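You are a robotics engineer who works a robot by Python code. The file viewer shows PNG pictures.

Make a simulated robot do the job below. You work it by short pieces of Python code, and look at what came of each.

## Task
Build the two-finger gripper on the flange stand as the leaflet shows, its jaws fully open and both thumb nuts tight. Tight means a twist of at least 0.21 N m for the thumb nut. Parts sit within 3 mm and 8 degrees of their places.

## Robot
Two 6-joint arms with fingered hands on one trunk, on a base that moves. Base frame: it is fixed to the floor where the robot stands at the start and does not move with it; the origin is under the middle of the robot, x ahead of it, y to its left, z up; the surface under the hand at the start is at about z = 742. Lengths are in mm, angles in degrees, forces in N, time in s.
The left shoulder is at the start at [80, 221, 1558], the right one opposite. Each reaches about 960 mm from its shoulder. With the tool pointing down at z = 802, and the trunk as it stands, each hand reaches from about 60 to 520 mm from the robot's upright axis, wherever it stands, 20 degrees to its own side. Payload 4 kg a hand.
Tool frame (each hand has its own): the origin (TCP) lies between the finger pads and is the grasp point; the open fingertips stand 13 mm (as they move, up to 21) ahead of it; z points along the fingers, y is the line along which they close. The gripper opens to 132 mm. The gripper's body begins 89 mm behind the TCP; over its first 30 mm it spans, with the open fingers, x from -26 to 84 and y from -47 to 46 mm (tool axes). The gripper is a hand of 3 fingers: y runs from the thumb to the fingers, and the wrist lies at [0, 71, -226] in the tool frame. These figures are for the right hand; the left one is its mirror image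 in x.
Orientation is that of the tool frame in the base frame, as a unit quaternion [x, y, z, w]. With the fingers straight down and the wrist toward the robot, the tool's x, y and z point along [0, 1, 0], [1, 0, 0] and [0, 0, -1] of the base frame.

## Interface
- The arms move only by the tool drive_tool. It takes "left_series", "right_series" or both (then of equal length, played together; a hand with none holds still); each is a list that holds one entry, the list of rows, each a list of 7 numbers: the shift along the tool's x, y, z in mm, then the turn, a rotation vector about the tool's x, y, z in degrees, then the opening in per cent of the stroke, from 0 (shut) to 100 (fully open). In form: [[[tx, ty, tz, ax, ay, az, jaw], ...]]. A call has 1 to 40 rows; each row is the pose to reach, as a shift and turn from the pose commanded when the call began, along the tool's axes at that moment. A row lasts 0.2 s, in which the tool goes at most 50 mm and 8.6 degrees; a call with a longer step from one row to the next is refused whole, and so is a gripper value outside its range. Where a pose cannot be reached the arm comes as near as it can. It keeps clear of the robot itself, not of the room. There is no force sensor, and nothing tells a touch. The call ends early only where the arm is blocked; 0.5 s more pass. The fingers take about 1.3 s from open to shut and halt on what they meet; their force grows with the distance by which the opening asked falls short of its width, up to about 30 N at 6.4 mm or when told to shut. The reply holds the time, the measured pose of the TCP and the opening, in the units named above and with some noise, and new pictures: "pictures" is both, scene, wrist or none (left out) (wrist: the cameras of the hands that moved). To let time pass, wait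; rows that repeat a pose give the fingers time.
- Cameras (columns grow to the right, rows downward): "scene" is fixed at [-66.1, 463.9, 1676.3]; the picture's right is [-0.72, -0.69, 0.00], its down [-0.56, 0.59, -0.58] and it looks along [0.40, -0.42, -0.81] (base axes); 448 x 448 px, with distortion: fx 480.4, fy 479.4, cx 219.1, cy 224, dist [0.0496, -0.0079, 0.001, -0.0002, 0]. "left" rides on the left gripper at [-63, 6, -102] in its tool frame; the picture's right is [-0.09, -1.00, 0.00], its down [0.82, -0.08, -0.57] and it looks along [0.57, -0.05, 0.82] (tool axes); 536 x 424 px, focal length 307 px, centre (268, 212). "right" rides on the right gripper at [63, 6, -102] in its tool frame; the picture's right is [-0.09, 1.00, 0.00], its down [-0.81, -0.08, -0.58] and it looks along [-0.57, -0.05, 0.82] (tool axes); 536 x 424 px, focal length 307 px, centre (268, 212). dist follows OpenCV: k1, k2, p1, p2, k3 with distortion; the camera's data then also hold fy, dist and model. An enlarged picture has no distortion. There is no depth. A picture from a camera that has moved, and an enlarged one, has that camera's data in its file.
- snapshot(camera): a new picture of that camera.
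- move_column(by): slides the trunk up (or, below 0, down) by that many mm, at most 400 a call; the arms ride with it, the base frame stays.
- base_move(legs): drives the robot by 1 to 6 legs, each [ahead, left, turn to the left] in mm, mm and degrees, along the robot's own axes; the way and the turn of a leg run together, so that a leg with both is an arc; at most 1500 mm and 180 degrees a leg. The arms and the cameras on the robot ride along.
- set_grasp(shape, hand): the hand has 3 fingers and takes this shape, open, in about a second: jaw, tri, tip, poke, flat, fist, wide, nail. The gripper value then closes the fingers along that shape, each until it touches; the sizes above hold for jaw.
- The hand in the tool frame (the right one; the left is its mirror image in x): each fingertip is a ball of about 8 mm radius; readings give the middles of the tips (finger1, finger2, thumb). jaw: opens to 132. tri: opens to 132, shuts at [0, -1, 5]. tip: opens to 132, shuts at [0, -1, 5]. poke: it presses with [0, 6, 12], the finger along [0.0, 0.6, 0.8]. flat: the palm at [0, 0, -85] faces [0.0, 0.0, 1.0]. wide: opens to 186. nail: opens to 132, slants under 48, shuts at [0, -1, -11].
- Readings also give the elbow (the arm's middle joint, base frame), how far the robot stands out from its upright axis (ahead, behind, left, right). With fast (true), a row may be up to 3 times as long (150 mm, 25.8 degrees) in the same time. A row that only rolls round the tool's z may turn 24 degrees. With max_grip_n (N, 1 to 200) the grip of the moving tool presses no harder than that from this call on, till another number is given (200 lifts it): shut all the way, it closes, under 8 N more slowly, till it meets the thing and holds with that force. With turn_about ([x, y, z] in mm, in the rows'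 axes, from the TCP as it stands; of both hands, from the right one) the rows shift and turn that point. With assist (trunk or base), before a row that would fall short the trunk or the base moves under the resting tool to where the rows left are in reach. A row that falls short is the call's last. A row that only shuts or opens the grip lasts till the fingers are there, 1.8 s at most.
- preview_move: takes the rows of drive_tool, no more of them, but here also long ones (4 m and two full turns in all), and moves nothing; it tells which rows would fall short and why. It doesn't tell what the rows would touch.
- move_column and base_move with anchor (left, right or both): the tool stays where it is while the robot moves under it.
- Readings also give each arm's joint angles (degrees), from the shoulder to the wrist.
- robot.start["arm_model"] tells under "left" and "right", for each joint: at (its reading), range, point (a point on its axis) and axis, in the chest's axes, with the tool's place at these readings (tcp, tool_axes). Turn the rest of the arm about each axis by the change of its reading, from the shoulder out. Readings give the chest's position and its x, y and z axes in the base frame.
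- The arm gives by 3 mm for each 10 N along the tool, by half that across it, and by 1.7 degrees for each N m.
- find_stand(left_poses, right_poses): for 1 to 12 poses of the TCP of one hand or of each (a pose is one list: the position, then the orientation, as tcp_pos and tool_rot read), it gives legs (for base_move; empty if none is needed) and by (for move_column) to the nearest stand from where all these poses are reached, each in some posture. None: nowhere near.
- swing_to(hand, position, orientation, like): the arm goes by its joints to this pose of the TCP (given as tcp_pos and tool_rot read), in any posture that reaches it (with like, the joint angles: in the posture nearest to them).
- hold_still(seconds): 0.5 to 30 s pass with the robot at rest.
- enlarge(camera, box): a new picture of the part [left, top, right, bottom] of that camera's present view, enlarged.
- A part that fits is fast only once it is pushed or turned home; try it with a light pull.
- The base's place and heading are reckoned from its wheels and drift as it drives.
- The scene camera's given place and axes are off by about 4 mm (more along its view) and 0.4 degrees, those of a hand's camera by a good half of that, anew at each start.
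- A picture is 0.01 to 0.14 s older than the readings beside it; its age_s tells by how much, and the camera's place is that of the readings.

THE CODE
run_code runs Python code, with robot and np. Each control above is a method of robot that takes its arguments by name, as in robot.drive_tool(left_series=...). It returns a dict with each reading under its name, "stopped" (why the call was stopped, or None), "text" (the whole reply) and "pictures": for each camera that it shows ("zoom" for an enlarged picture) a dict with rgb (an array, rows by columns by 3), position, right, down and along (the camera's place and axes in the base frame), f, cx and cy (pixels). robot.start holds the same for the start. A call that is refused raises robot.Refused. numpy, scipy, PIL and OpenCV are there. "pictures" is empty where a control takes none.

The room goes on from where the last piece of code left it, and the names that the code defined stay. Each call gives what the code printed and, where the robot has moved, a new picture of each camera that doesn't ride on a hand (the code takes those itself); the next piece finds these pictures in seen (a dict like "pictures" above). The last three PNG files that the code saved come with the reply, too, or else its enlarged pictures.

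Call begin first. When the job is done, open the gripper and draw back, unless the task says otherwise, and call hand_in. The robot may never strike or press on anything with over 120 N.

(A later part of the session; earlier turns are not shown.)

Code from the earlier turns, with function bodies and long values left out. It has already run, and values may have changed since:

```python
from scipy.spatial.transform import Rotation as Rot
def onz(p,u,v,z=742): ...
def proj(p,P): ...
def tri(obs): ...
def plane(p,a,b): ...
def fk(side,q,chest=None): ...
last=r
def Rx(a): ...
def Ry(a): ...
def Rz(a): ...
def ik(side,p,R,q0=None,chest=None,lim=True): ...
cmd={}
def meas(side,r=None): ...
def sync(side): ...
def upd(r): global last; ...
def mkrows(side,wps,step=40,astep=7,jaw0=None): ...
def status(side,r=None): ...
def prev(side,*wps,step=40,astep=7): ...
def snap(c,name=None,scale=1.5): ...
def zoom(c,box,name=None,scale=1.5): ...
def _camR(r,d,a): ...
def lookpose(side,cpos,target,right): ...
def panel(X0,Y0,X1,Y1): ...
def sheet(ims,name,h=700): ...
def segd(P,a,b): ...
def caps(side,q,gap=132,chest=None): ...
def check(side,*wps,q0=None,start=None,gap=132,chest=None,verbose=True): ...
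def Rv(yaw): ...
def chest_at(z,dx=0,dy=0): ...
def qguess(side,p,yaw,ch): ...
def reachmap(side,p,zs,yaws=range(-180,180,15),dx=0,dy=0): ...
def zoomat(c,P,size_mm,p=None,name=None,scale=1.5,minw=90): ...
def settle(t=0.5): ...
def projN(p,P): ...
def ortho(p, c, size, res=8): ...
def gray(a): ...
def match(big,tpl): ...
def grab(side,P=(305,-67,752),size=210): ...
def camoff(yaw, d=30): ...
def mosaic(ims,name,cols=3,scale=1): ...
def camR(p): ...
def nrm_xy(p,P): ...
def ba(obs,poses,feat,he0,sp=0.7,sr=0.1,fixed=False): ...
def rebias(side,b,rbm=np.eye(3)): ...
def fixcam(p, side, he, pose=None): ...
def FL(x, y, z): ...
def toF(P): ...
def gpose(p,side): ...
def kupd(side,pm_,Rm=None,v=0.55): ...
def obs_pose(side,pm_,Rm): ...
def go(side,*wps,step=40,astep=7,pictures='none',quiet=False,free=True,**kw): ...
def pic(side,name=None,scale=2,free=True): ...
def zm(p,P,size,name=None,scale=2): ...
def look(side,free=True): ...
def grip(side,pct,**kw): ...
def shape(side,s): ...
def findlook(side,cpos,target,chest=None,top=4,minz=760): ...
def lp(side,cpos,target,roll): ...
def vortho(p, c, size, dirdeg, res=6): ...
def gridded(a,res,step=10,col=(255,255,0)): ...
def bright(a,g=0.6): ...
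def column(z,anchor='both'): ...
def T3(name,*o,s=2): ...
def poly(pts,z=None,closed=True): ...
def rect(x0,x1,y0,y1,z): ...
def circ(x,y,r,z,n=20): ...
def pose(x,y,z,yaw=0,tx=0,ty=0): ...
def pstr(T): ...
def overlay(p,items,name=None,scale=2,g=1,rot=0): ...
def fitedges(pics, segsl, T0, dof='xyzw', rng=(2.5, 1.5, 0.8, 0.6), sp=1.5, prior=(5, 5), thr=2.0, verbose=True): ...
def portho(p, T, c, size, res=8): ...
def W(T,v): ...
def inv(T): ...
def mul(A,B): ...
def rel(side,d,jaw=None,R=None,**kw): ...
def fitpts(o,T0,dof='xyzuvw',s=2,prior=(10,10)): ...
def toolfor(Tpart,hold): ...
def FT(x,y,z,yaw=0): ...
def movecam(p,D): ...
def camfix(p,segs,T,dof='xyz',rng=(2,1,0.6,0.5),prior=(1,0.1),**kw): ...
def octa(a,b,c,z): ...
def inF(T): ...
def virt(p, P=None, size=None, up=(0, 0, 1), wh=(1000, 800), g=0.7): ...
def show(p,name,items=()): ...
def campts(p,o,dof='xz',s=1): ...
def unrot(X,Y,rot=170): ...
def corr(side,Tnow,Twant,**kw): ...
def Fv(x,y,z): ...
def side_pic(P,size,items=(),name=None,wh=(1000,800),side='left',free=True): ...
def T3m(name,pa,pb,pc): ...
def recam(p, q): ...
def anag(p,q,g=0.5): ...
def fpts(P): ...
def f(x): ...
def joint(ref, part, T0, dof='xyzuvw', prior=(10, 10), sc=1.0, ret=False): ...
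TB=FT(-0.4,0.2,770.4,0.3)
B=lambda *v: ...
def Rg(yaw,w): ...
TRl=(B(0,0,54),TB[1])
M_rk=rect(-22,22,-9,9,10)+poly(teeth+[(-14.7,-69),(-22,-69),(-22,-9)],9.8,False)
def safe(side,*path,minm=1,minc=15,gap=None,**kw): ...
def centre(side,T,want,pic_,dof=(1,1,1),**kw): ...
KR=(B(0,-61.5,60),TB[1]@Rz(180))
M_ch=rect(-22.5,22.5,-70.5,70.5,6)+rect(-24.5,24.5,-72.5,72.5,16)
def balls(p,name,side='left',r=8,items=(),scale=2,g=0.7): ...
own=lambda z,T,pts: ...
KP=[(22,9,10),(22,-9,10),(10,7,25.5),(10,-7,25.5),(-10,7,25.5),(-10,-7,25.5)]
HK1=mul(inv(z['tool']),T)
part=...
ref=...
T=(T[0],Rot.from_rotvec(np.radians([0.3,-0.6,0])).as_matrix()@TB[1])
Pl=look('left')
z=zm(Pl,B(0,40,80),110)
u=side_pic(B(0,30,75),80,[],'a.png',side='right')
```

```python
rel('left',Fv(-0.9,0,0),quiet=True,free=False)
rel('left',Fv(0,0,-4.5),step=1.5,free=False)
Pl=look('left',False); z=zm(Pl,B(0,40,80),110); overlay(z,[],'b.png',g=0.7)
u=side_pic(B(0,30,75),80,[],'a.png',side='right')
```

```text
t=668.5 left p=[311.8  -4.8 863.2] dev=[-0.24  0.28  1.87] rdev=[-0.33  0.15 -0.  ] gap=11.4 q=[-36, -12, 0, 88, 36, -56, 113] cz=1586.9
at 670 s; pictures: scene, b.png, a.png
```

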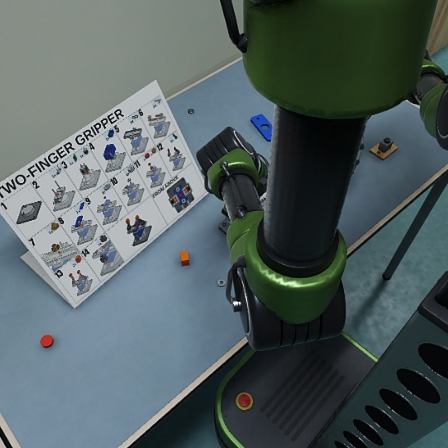

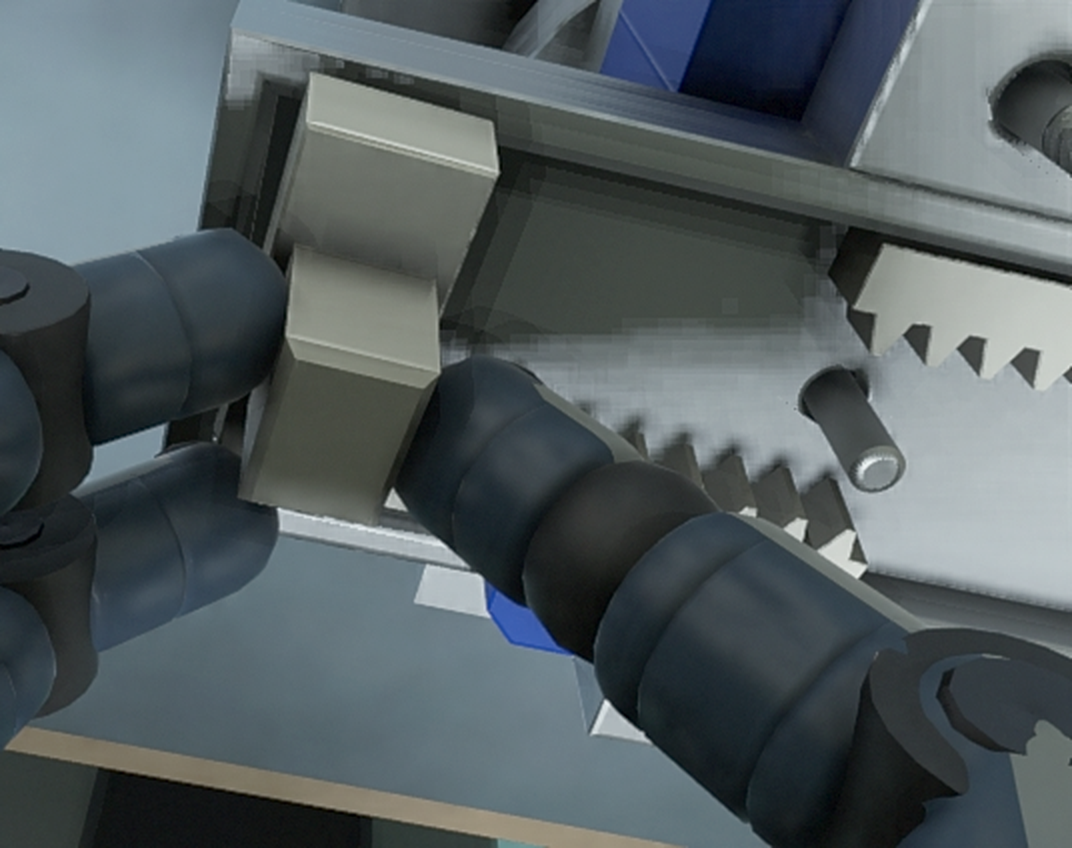

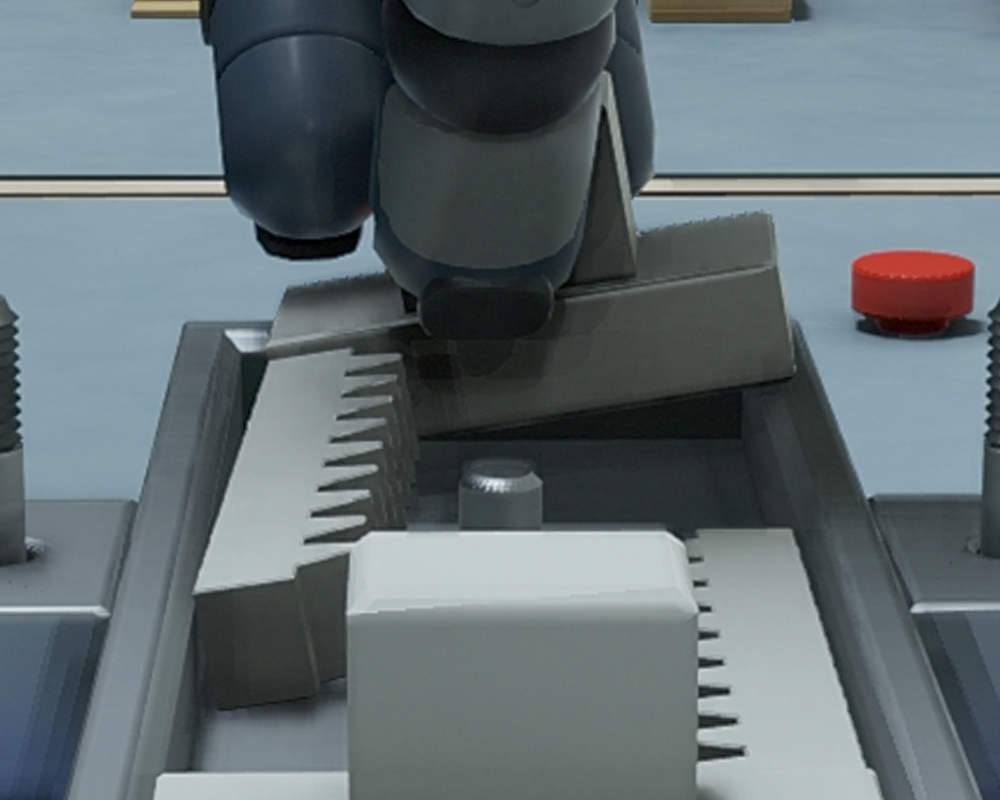

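```python
rel('left',Fv(0,0,12),step=3,free=False)
Pl=look('left'); z=zm(Pl,B(0,40,85),110); overlay(z,[],'b.png',g=0.7)
u=side_pic(B(0,30,75),80,[],'a.png',side='right')
```

```text
t=670.7 left p=[311.9  -4.2 875.3] dev=[-0.14  0.88  1.97] rdev=[-0.33  0.15 -0.  ] gap=8.6 q=[-35, -13, 0, 91, 35, -57, 114] cz=1587.0
at 672 s; pictures: scene, b.png, a.png
```

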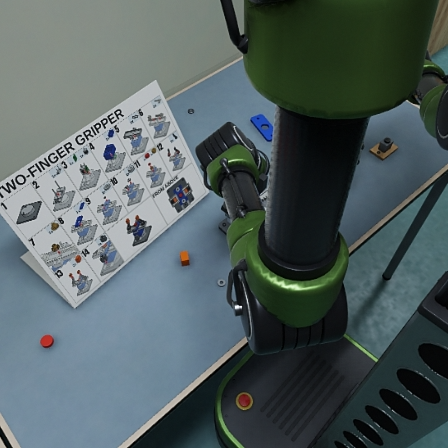

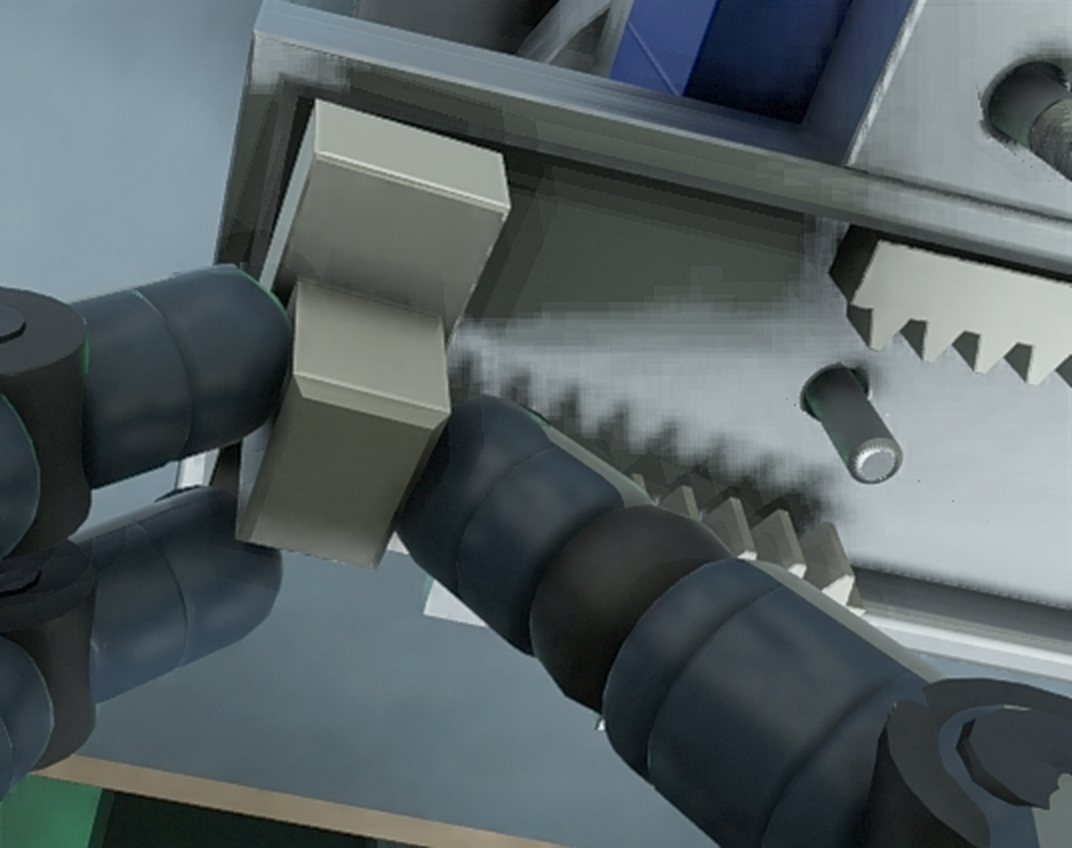

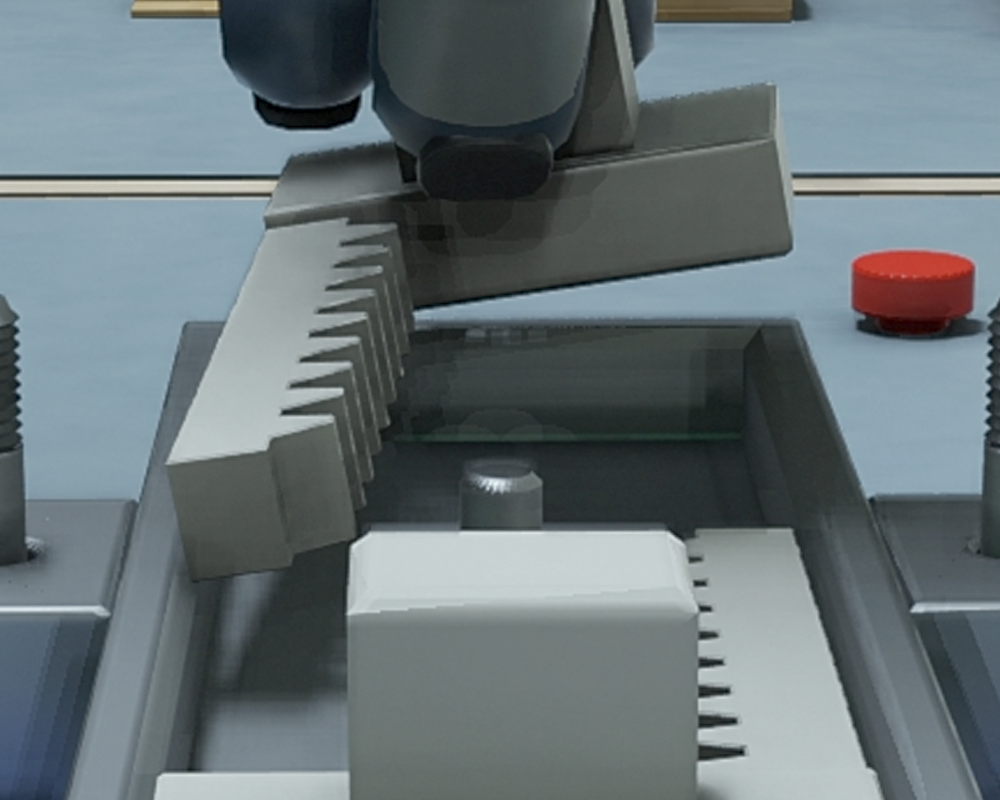

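```python
part=[(z,2,P_,uv) for P_,uv in [((22,9,0),(316,100)),((22,-9,0),(502,153)),((22,-9,10),(510,210)),((22,9,10),(317,155)),((10,7,10),(297,280)),((10,-7,10),(443,316)),((10,7,25.5),(294,375)),((10,-7,25.5),(449,413)),((-10,7,25.5),(236,540)),((-10,-7,25.5),(377,568))]]
part+=[(u,1,P_,uv) for P_,uv in [((-22,-69,9),(166,465)),((-22,-69,0),(190,580)),((-14.7,-69,0),(290,568)),((22,-9,10),(774,138)),((22,-9,0),(792,252)),((22,9,10),(774,84)),((-22,9,10),(290,157)),((-22,-9,10),(265,218))]]
ref=[(u,1,B(-27.5,75.5,70),(183,323)),(u,1,B(27.5,75.5,70),(798,319)),(u,1,B(22.5,70.5,60),(742,440)),(u,1,B(0,0,75.5),(502,468)),(z,2,B(27.5,75.5,70),(253,35)),(z,2,B(0,0,75.5),(876,460))]
T=joint(ref,part,(B(0,59,82),TB[1]),sc=1.5,prior=(20,30)); print(mul(inv(TB),T)[0])
corr('left',T,(B(0,58,76),TB[1]),step=3,astep=3,free=False)
Pl=look('left'); z=zm(Pl,B(0,40,80),110); overlay(z,[],'b.png',g=0.7)
u=side_pic(B(0,30,75),80,[],'a.png',side='right')
```

```text
F: [  3.55  62.15 848.94] yaw -5.09 tilt(x,y) 3.97,-10.04 | cams [[0.0, -0.7, -1.0], [0.3, 0.1, -0.1]] | res [0.6, 0.3, 0.1, 0.7, 0.4, 0.4, 0.1, 0.1, 0.1, 0.3, 0.5, 0.4, 0.2, 0.4, 0.1, 0.4, 0.0, 0.1, 0.1, 0.1, 0.1, 0.1, 0.4, 0.2]
[ 4.28 61.93 78.54]
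t=672.8 left p=[312.1  -8.1 873. ] dev=[-0.28 -0.89  0.46] rdev=[ 0.09 -0.21 -0.06] gap=8.6 q=[-30, -9, 0, 86, 42, -63, 116] cz=1586.9
at 674 s; pictures: scene, b.png, a.png
```

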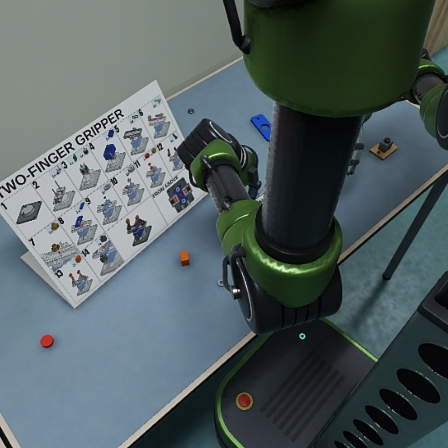

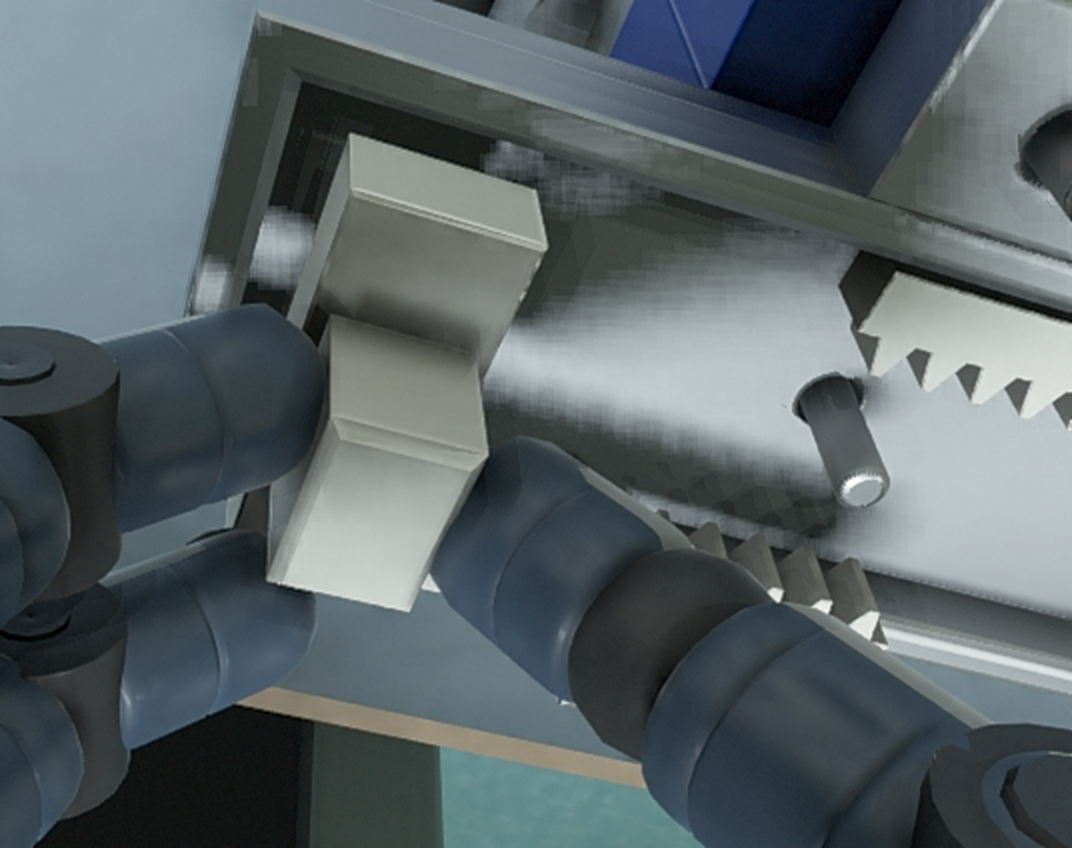

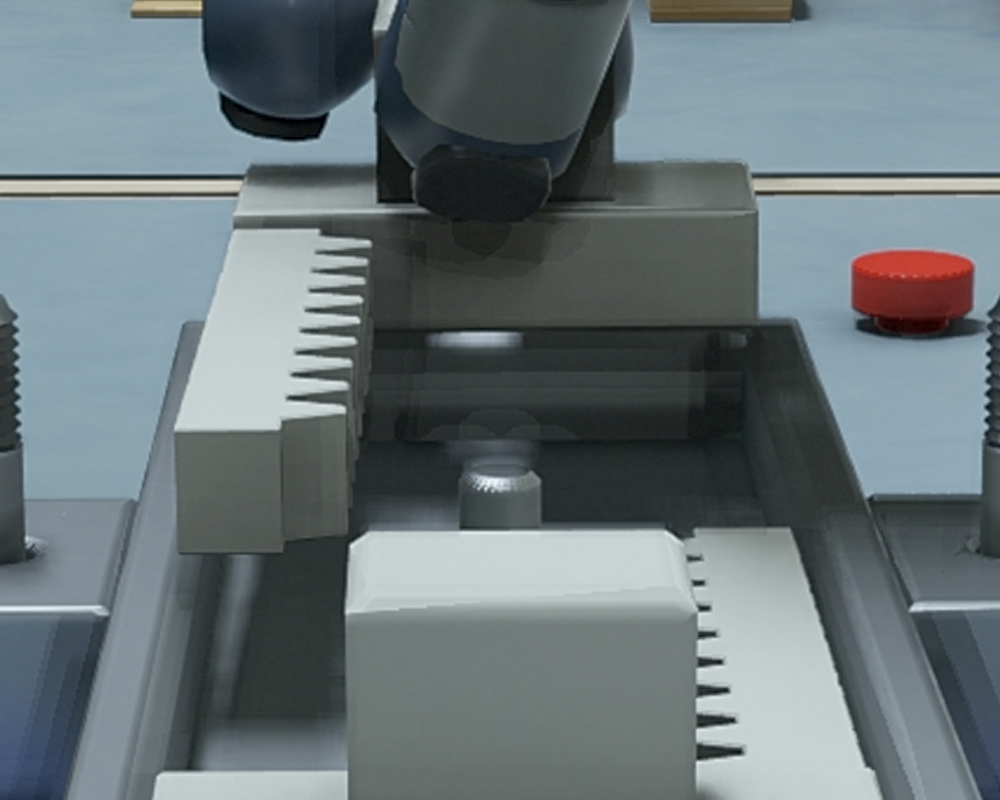

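```python
part=[(z,2,P_,uv) for P_,uv in [((22,9,0),(351,134)),((22,-9,0),(537,190)),((22,-9,10),(547,248)),((22,9,10),(351,192)),((10,7,10),(331,316)),((10,-7,10),(477,353)),((10,7,25.5),(332,418)),((10,-7,25.5),(488,456)),((-10,7,25.5),(267,581)),((-10,-7,25.5),(409,611))]]
part+=[(u,1,P_,uv) for P_,uv in [((-22,-69,9),(174,432)),((-22,-69,0),(179,553)),((-14.7,-69,0),(283,552)),((22,-9,10),(757,209)),((22,-9,0),(757,325)),((22,9,10),(747,160)),((-22,9,10),(248,164)),((-22,-9,10),(234,213))]]
ref=[(u,1,B(-27.5,75.5,70),(183,323)),(u,1,B(27.5,75.5,70),(798,319)),(u,1,B(22.5,70.5,60),(742,440)),(u,1,B(0,0,75.5),(500,468)),(z,2,B(27.5,75.5,70),(256,14)),(z,2,B(0,0,75.5),(864,489))]
T=joint(ref,part,(B(0,59,75),TB[1]),sc=1.5,prior=(20,30)); print(mul(inv(TB),T)[0])
corr('left',T,(B(0,58,71.5),TB[1]),step=2,astep=2,free=False)
Pl=look('left'); z=zm(Pl,B(0,40,80),110); overlay(z,[],'b.png',g=0.7)
u=side_pic(B(0,30,75),80,[],'a.png',side='right')
```

```text
F: [ -0.33  57.67 846.28] yaw -0.92 tilt(x,y) 2.13,-0.72 | cams [[0.2, -0.4, -1.1], [0.0, -0.9, -0.4]] | res [0.5, 0.4, 0.1, 0.7, 0.6, 0.4, 0.2, 0.2, 0.1, 0.2, 0.3, 0.2, 0.2, 0.3, 0.4, 0.4, 0.1, 0.1, 0.1, 0.1, 0.1, 0.1, 0.2, 0.2]
[ 0.37 57.47 75.88]
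t=675.0 left p=[312.   -6.  869.4] dev=[-0.64  0.04  1.1 ] rdev=[ 0.09  0.12 -0.04] gap=8.6 q=[-28, -9, 0, 84, 45, -63, 114] cz=1586.9
at 676 s; pictures: scene, b.png, a.png
```

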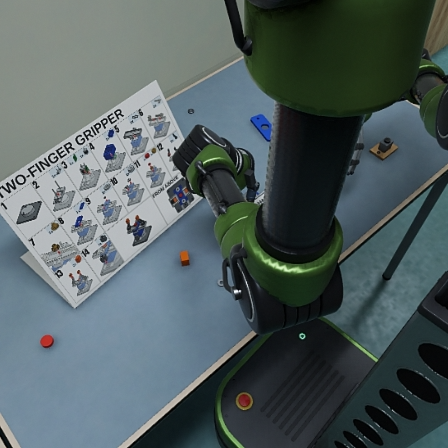

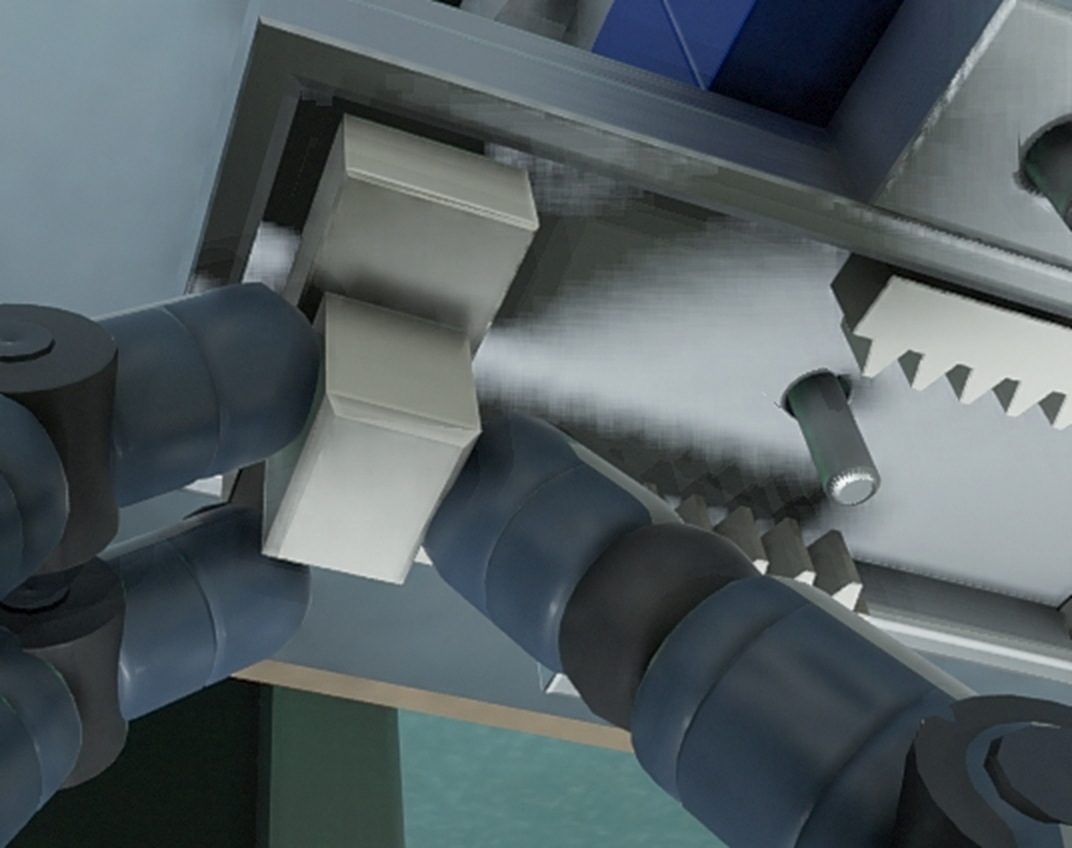

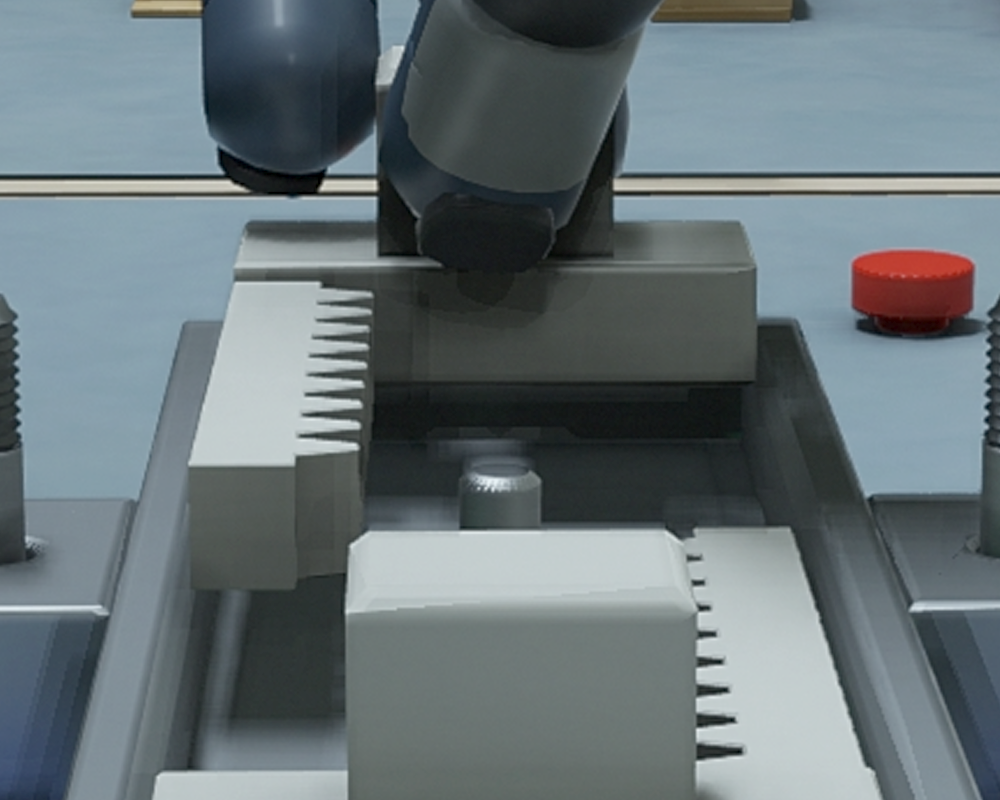

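```python
rel('left',Fv(0,0,-4),step=1.0,free=False)
Pl=look('left',False); z=zm(Pl,B(0,40,80),110); overlay(z,[],'b.png',g=0.7)
u=side_pic(B(0,30,75),80,[],'a.png',side='right')
```

```text
t=677.2 left p=[312.7  -5.8 865.1] dev=[-0.07  0.42  0.82] rdev=[ 0.07  0.08 -0.03] gap=8.8 q=[-28, -9, 0, 84, 46, -63, 113] cz=1587.0
at 678 s; pictures: scene, b.png, a.png
```

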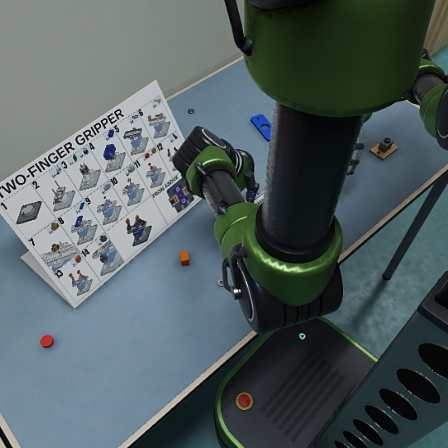

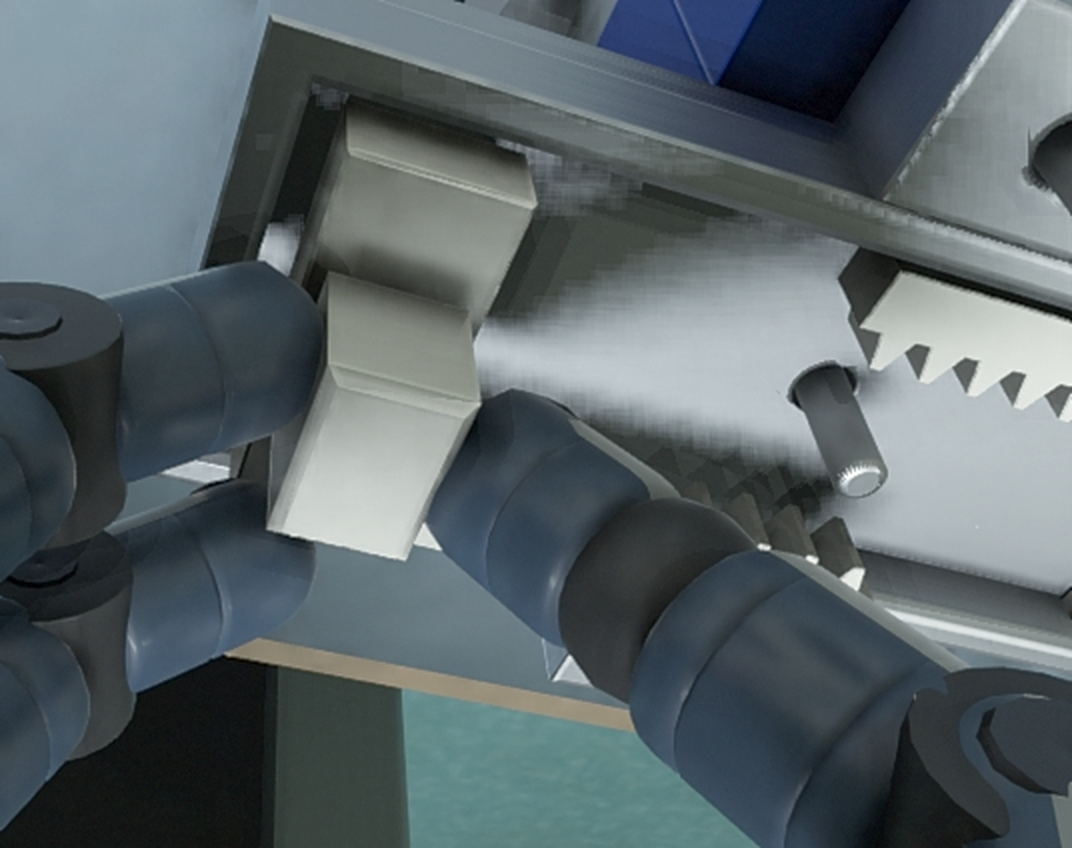

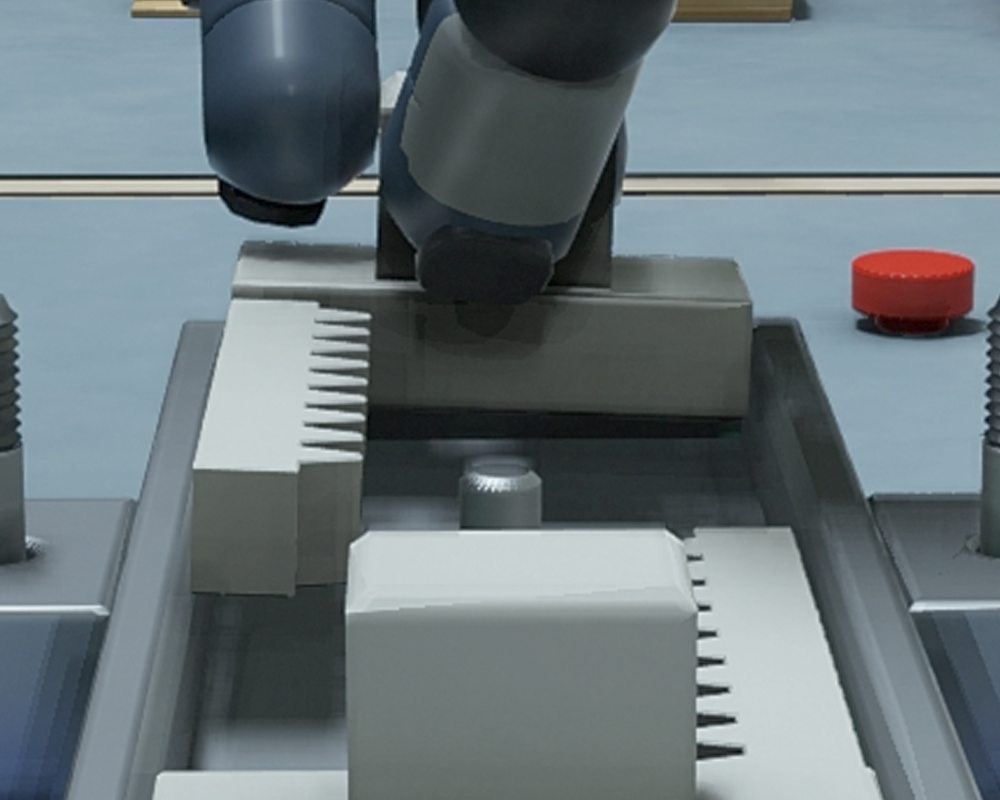

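```python
go('left',(cmd['left'][0]+Fv(0.6,0,0),Rz(0.6)@cmd['left'][1]),free=False,quiet=True)
rel('left',Fv(0,0,-2),step=1.0,free=False)
u=side_pic(B(0,30,75),80,[],'a.png',side='right')
```

```text
t=679.5 left p=[313.1  -7.6 864.8] dev=[-0.27 -1.33  2.52] rdev=[ 0.12  0.22 -0.05] gap=8.8 q=[-28, -9, 0, 84, 45, -62, 114] cz=1587.0
at 680 s; pictures: scene, a.png
```

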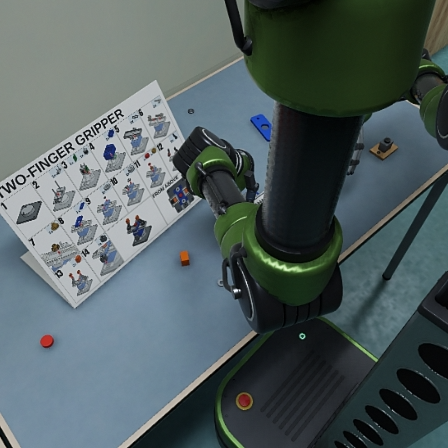

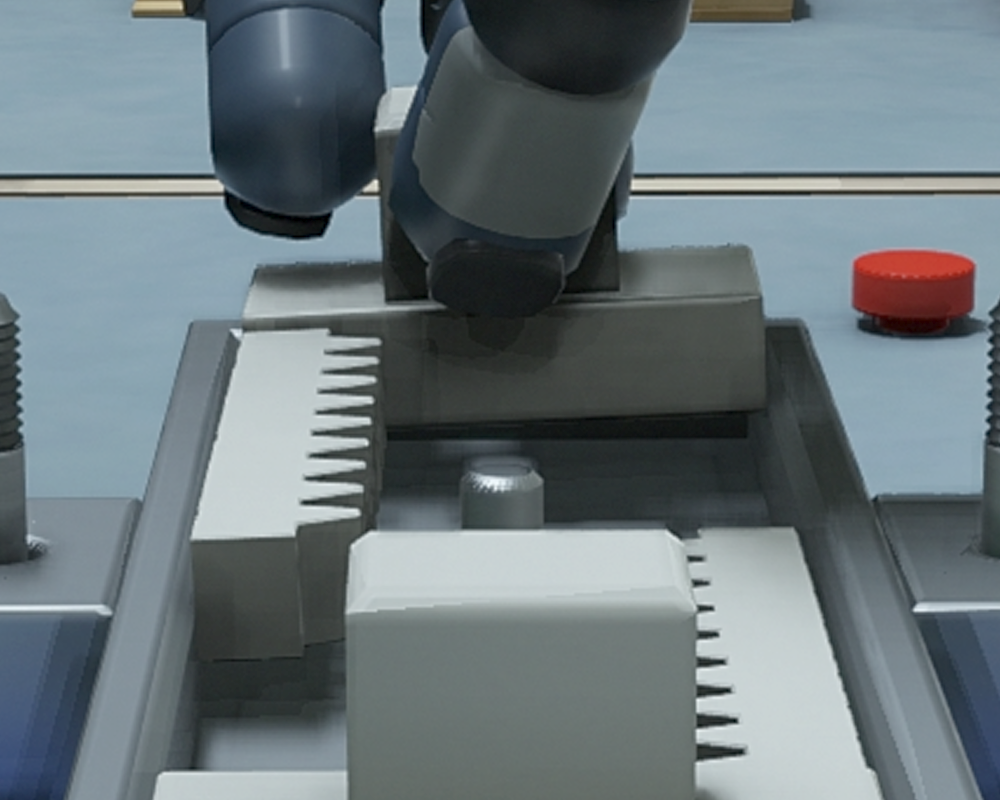

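```python
go('left',(cmd['left'][0]+Fv(-0.6,0,0),Rz(0.7)@cmd['left'][1]),free=False,quiet=True)
rel('left',Fv(0,0,-2),step=1.0,free=False)
u=side_pic(B(0,30,75),80,[],'a.png',side='right')
```

```text
t=681.4 left p=[311.2  -5.9 862.3] dev=[-1.57  0.32  2.02] rdev=[ 0.05  0.35 -0.18] gap=8.8 q=[-28, -9, 0, 83, 46, -62, 114] cz=1587.0
at 682 s; pictures: scene, a.png
```

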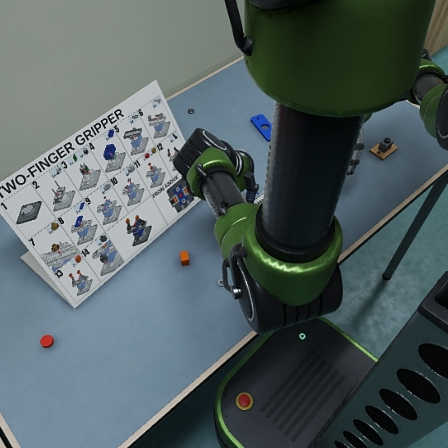

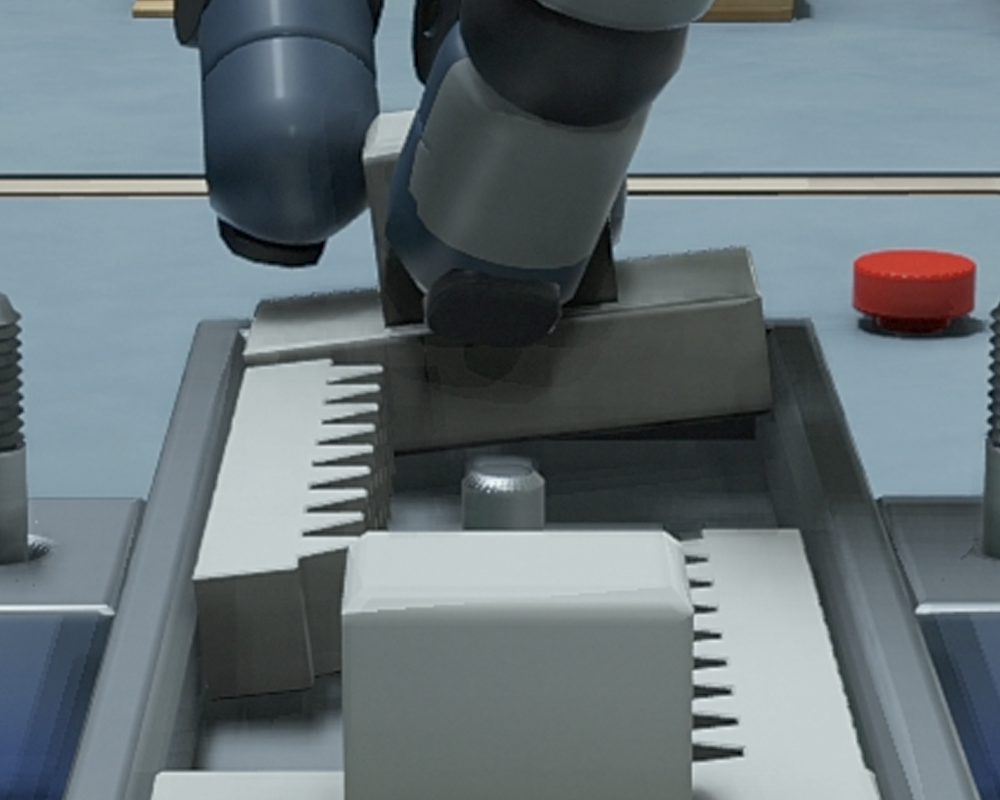

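```python
Pl=look('left',False); z=zm(Pl,B(0,40,80),110); overlay(z,[],'b.png',g=0.7); print(last['left_fingertips'])
```

```text
[[-12.2, 12.2, 5.1], [12.8, 11.9, 4.9], [-0.2, -14.4, 3.5]]
at 682 s; pictures: scene, b.png
```

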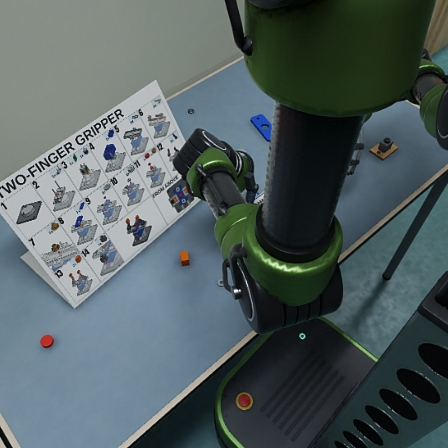

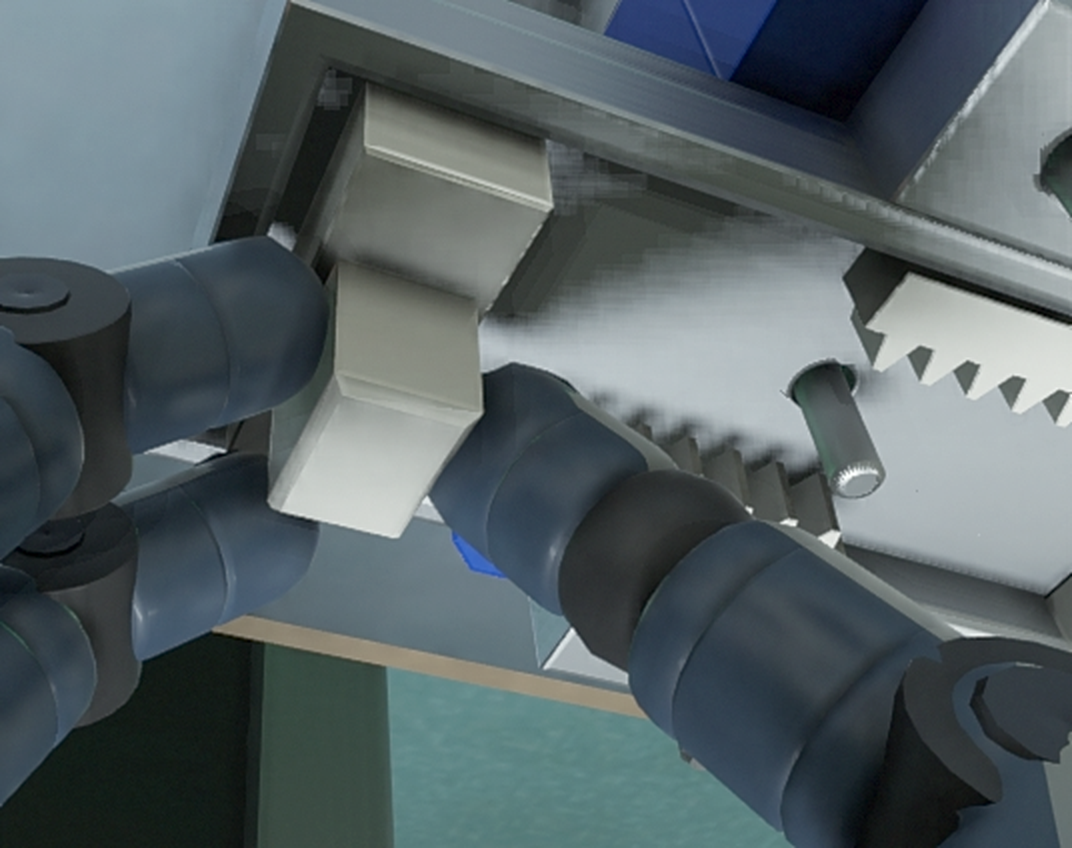

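```python
part=[(z,2,P_,uv) for P_,uv in [((22,9,0),(365,83)),((22,-9,0),(545,140)),((22,-9,10),(554,208)),((22,9,10),(364,149)),((10,7,10),(338,262)),((10,-7,10),(477,299)),((10,7,25.5),(335,374)),((10,-7,25.5),(484,412)),((-10,7,25.5),(267,507)),((-10,-7,25.5),(400,538))]]
part+=[(u,1,P_,uv) for P_,uv in [((-22,-69,9),(193,579)),((-22,-69,0),(208,698)),((-14.7,-69,0),(313,689)),((22,-9,10),(760,295)),((22,-9,0),(771,411)),((22,9,10),(748,246)),((-22,9,10),(260,301)),((-22,-9,10),(244,356))]]
Trail=(TB[0],Rz(-0.7)@TB[1])
Br=lambda *a:W(Trail,a)
ref=[(u,1,Br(-27.5,75.5,70),(198,321)),(u,1,Br(27.5,75.5,70),(810,320)),(u,1,Br(22.5,70.5,60),(755,440)),(u,1,Br(0,0,75.5),(503,468)),(z,2,Br(27.5,75.5,70),(290,2)),(z,2,Br(0,0,75.5),(858,480))]
T=joint(ref,part,(B(0,59,67),TB[1]),sc=1.5,prior=(20,30)); print(pstr(mul(inv(Trail),T)))
corr('left',T,(Br(0,58,69.0),Trail[1]),step=1,astep=1.5,free=False)
u=side_pic(B(0,30,75),80,[],'a.png',side='right')
```

```text
F: [  0.94  58.52 836.15] yaw -0.81 tilt(x,y) 0.87,-6.87 | cams [[-0.1, -0.5, -1.1], [-0.7, -0.2, -0.4]] | res [0.4, 0.2, 0.1, 0.7, 0.5, 0.3, 0.4, 0.2, 0.1, 0.1, 0.6, 0.3, 0.3, 0.4, 0.4, 0.3, 0.1, 0.1, 0.2, 0.1, 0.2, 0.2, 0.5, 0.1]
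[ 0.93 58.32 65.75] yaw -0.41 tilt(x,y) 0.92,-6.86
t=683.7 left p=[315.5  -5.4 866.3] dev=[0.74 0.94 2.4 ] rdev=[ 0.1  -0.33  0.  ] gap=8.8 q=[-26, -5, 0, 79, 47, -67, 116] cz=1586.9
at 684 s; pictures: scene, a.png
```

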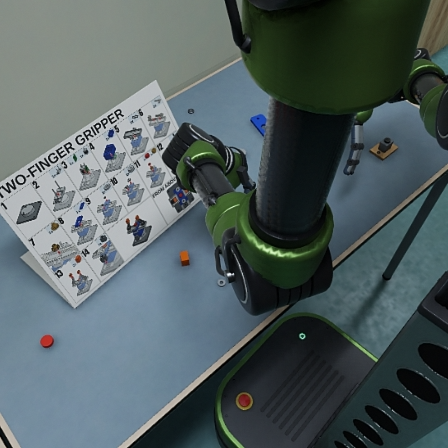

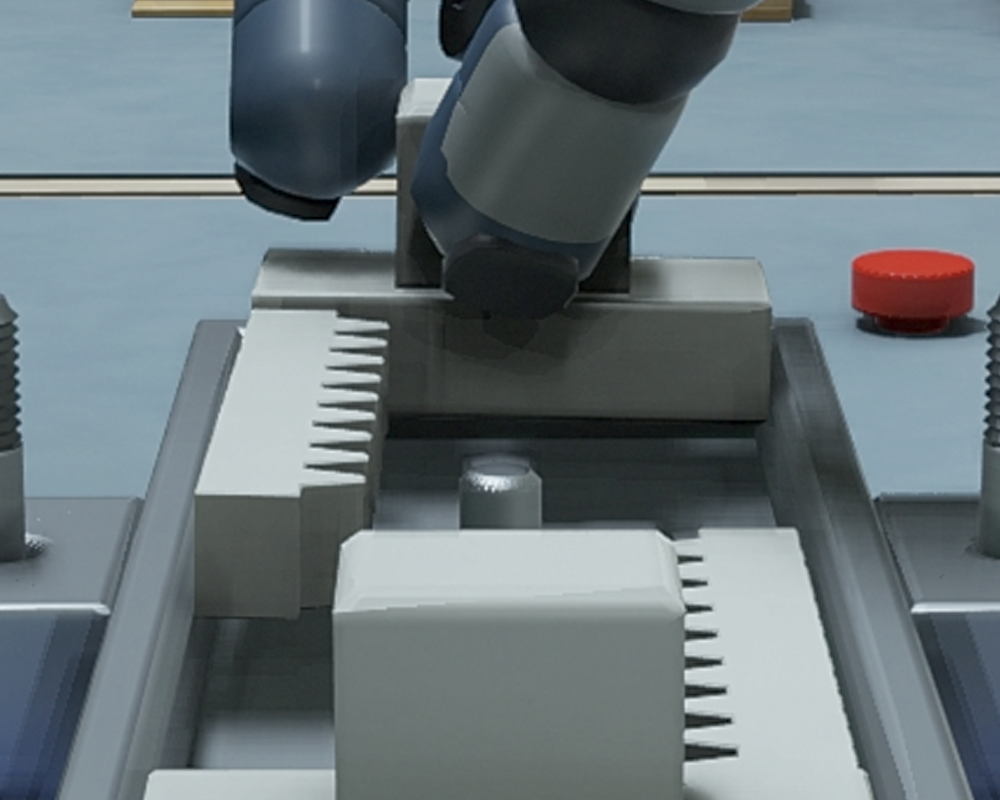

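```python
go('left',(cmd['left'][0]+Fv(-0.5,0,-0.5),Rz(0.3)@cmd['left'][1]),free=False,quiet=True)
rel('left',Fv(0,0,-2.5),step=0.8,free=False)
u=side_pic(B(0,30,75),80,[],'a.png',side='right')
```

```text
t=685.8 left p=[314.   -5.8 861.2] dev=[-0.26  0.5   0.3 ] rdev=[-0.11  0.26  0.19] gap=8.8 q=[-25, -5, 0, 78, 48, -67, 116] cz=1586.9
at 686 s; pictures: scene, a.png
```

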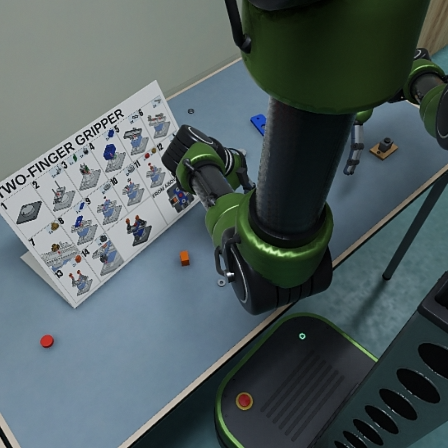

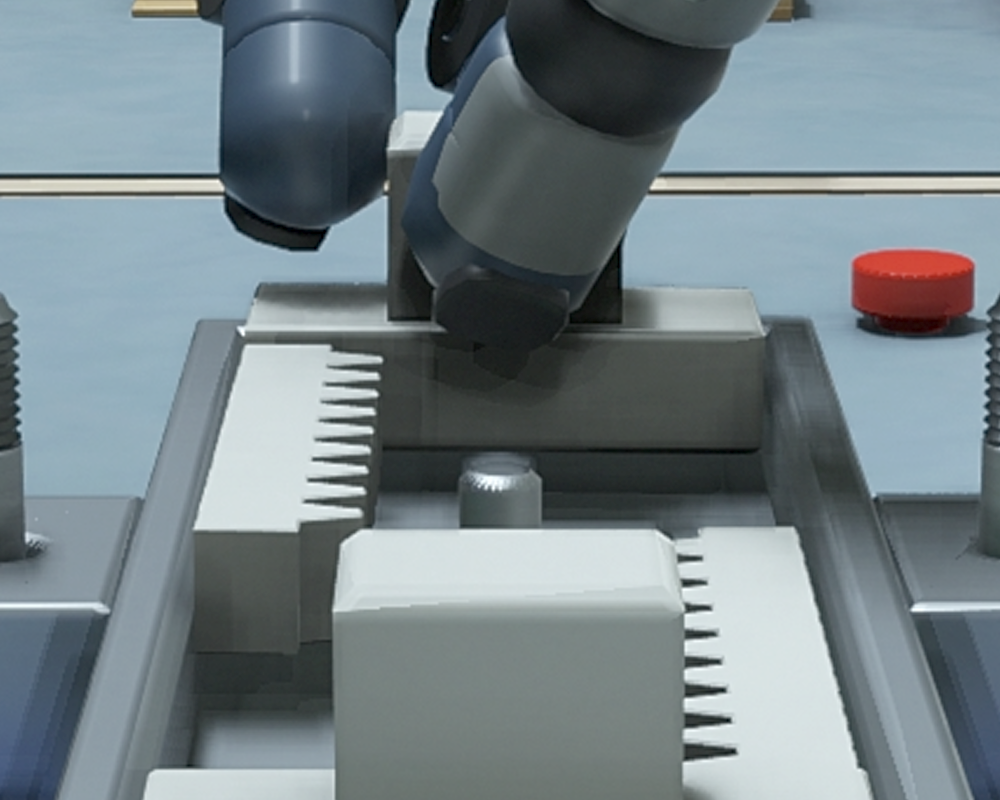

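```python
rel('left',Fv(0,2,-2),step=0.8,free=False)
u=side_pic(B(0,30,75),80,[],'a.png',side='right')
Pl=look('left',False); z=zm(Pl,B(0,40,75),110); overlay(z,[],'b.png',g=0.7); print(last['left_fingertips'])
```

```text
t=687.2 left p=[314.7  -5.6 860.4] dev=[ 0.26 -1.29  1.5 ] rdev=[-0.13  0.12 -0.04] gap=8.8 q=[-25, -5, 0, 78, 48, -67, 115] cz=1587.0
[[-12.2, 12.2, 5.1], [12.8, 11.9, 4.9], [-0.2, -14.4, 3.5]]
at 688 s; pictures: scene, a.png, b.png
```

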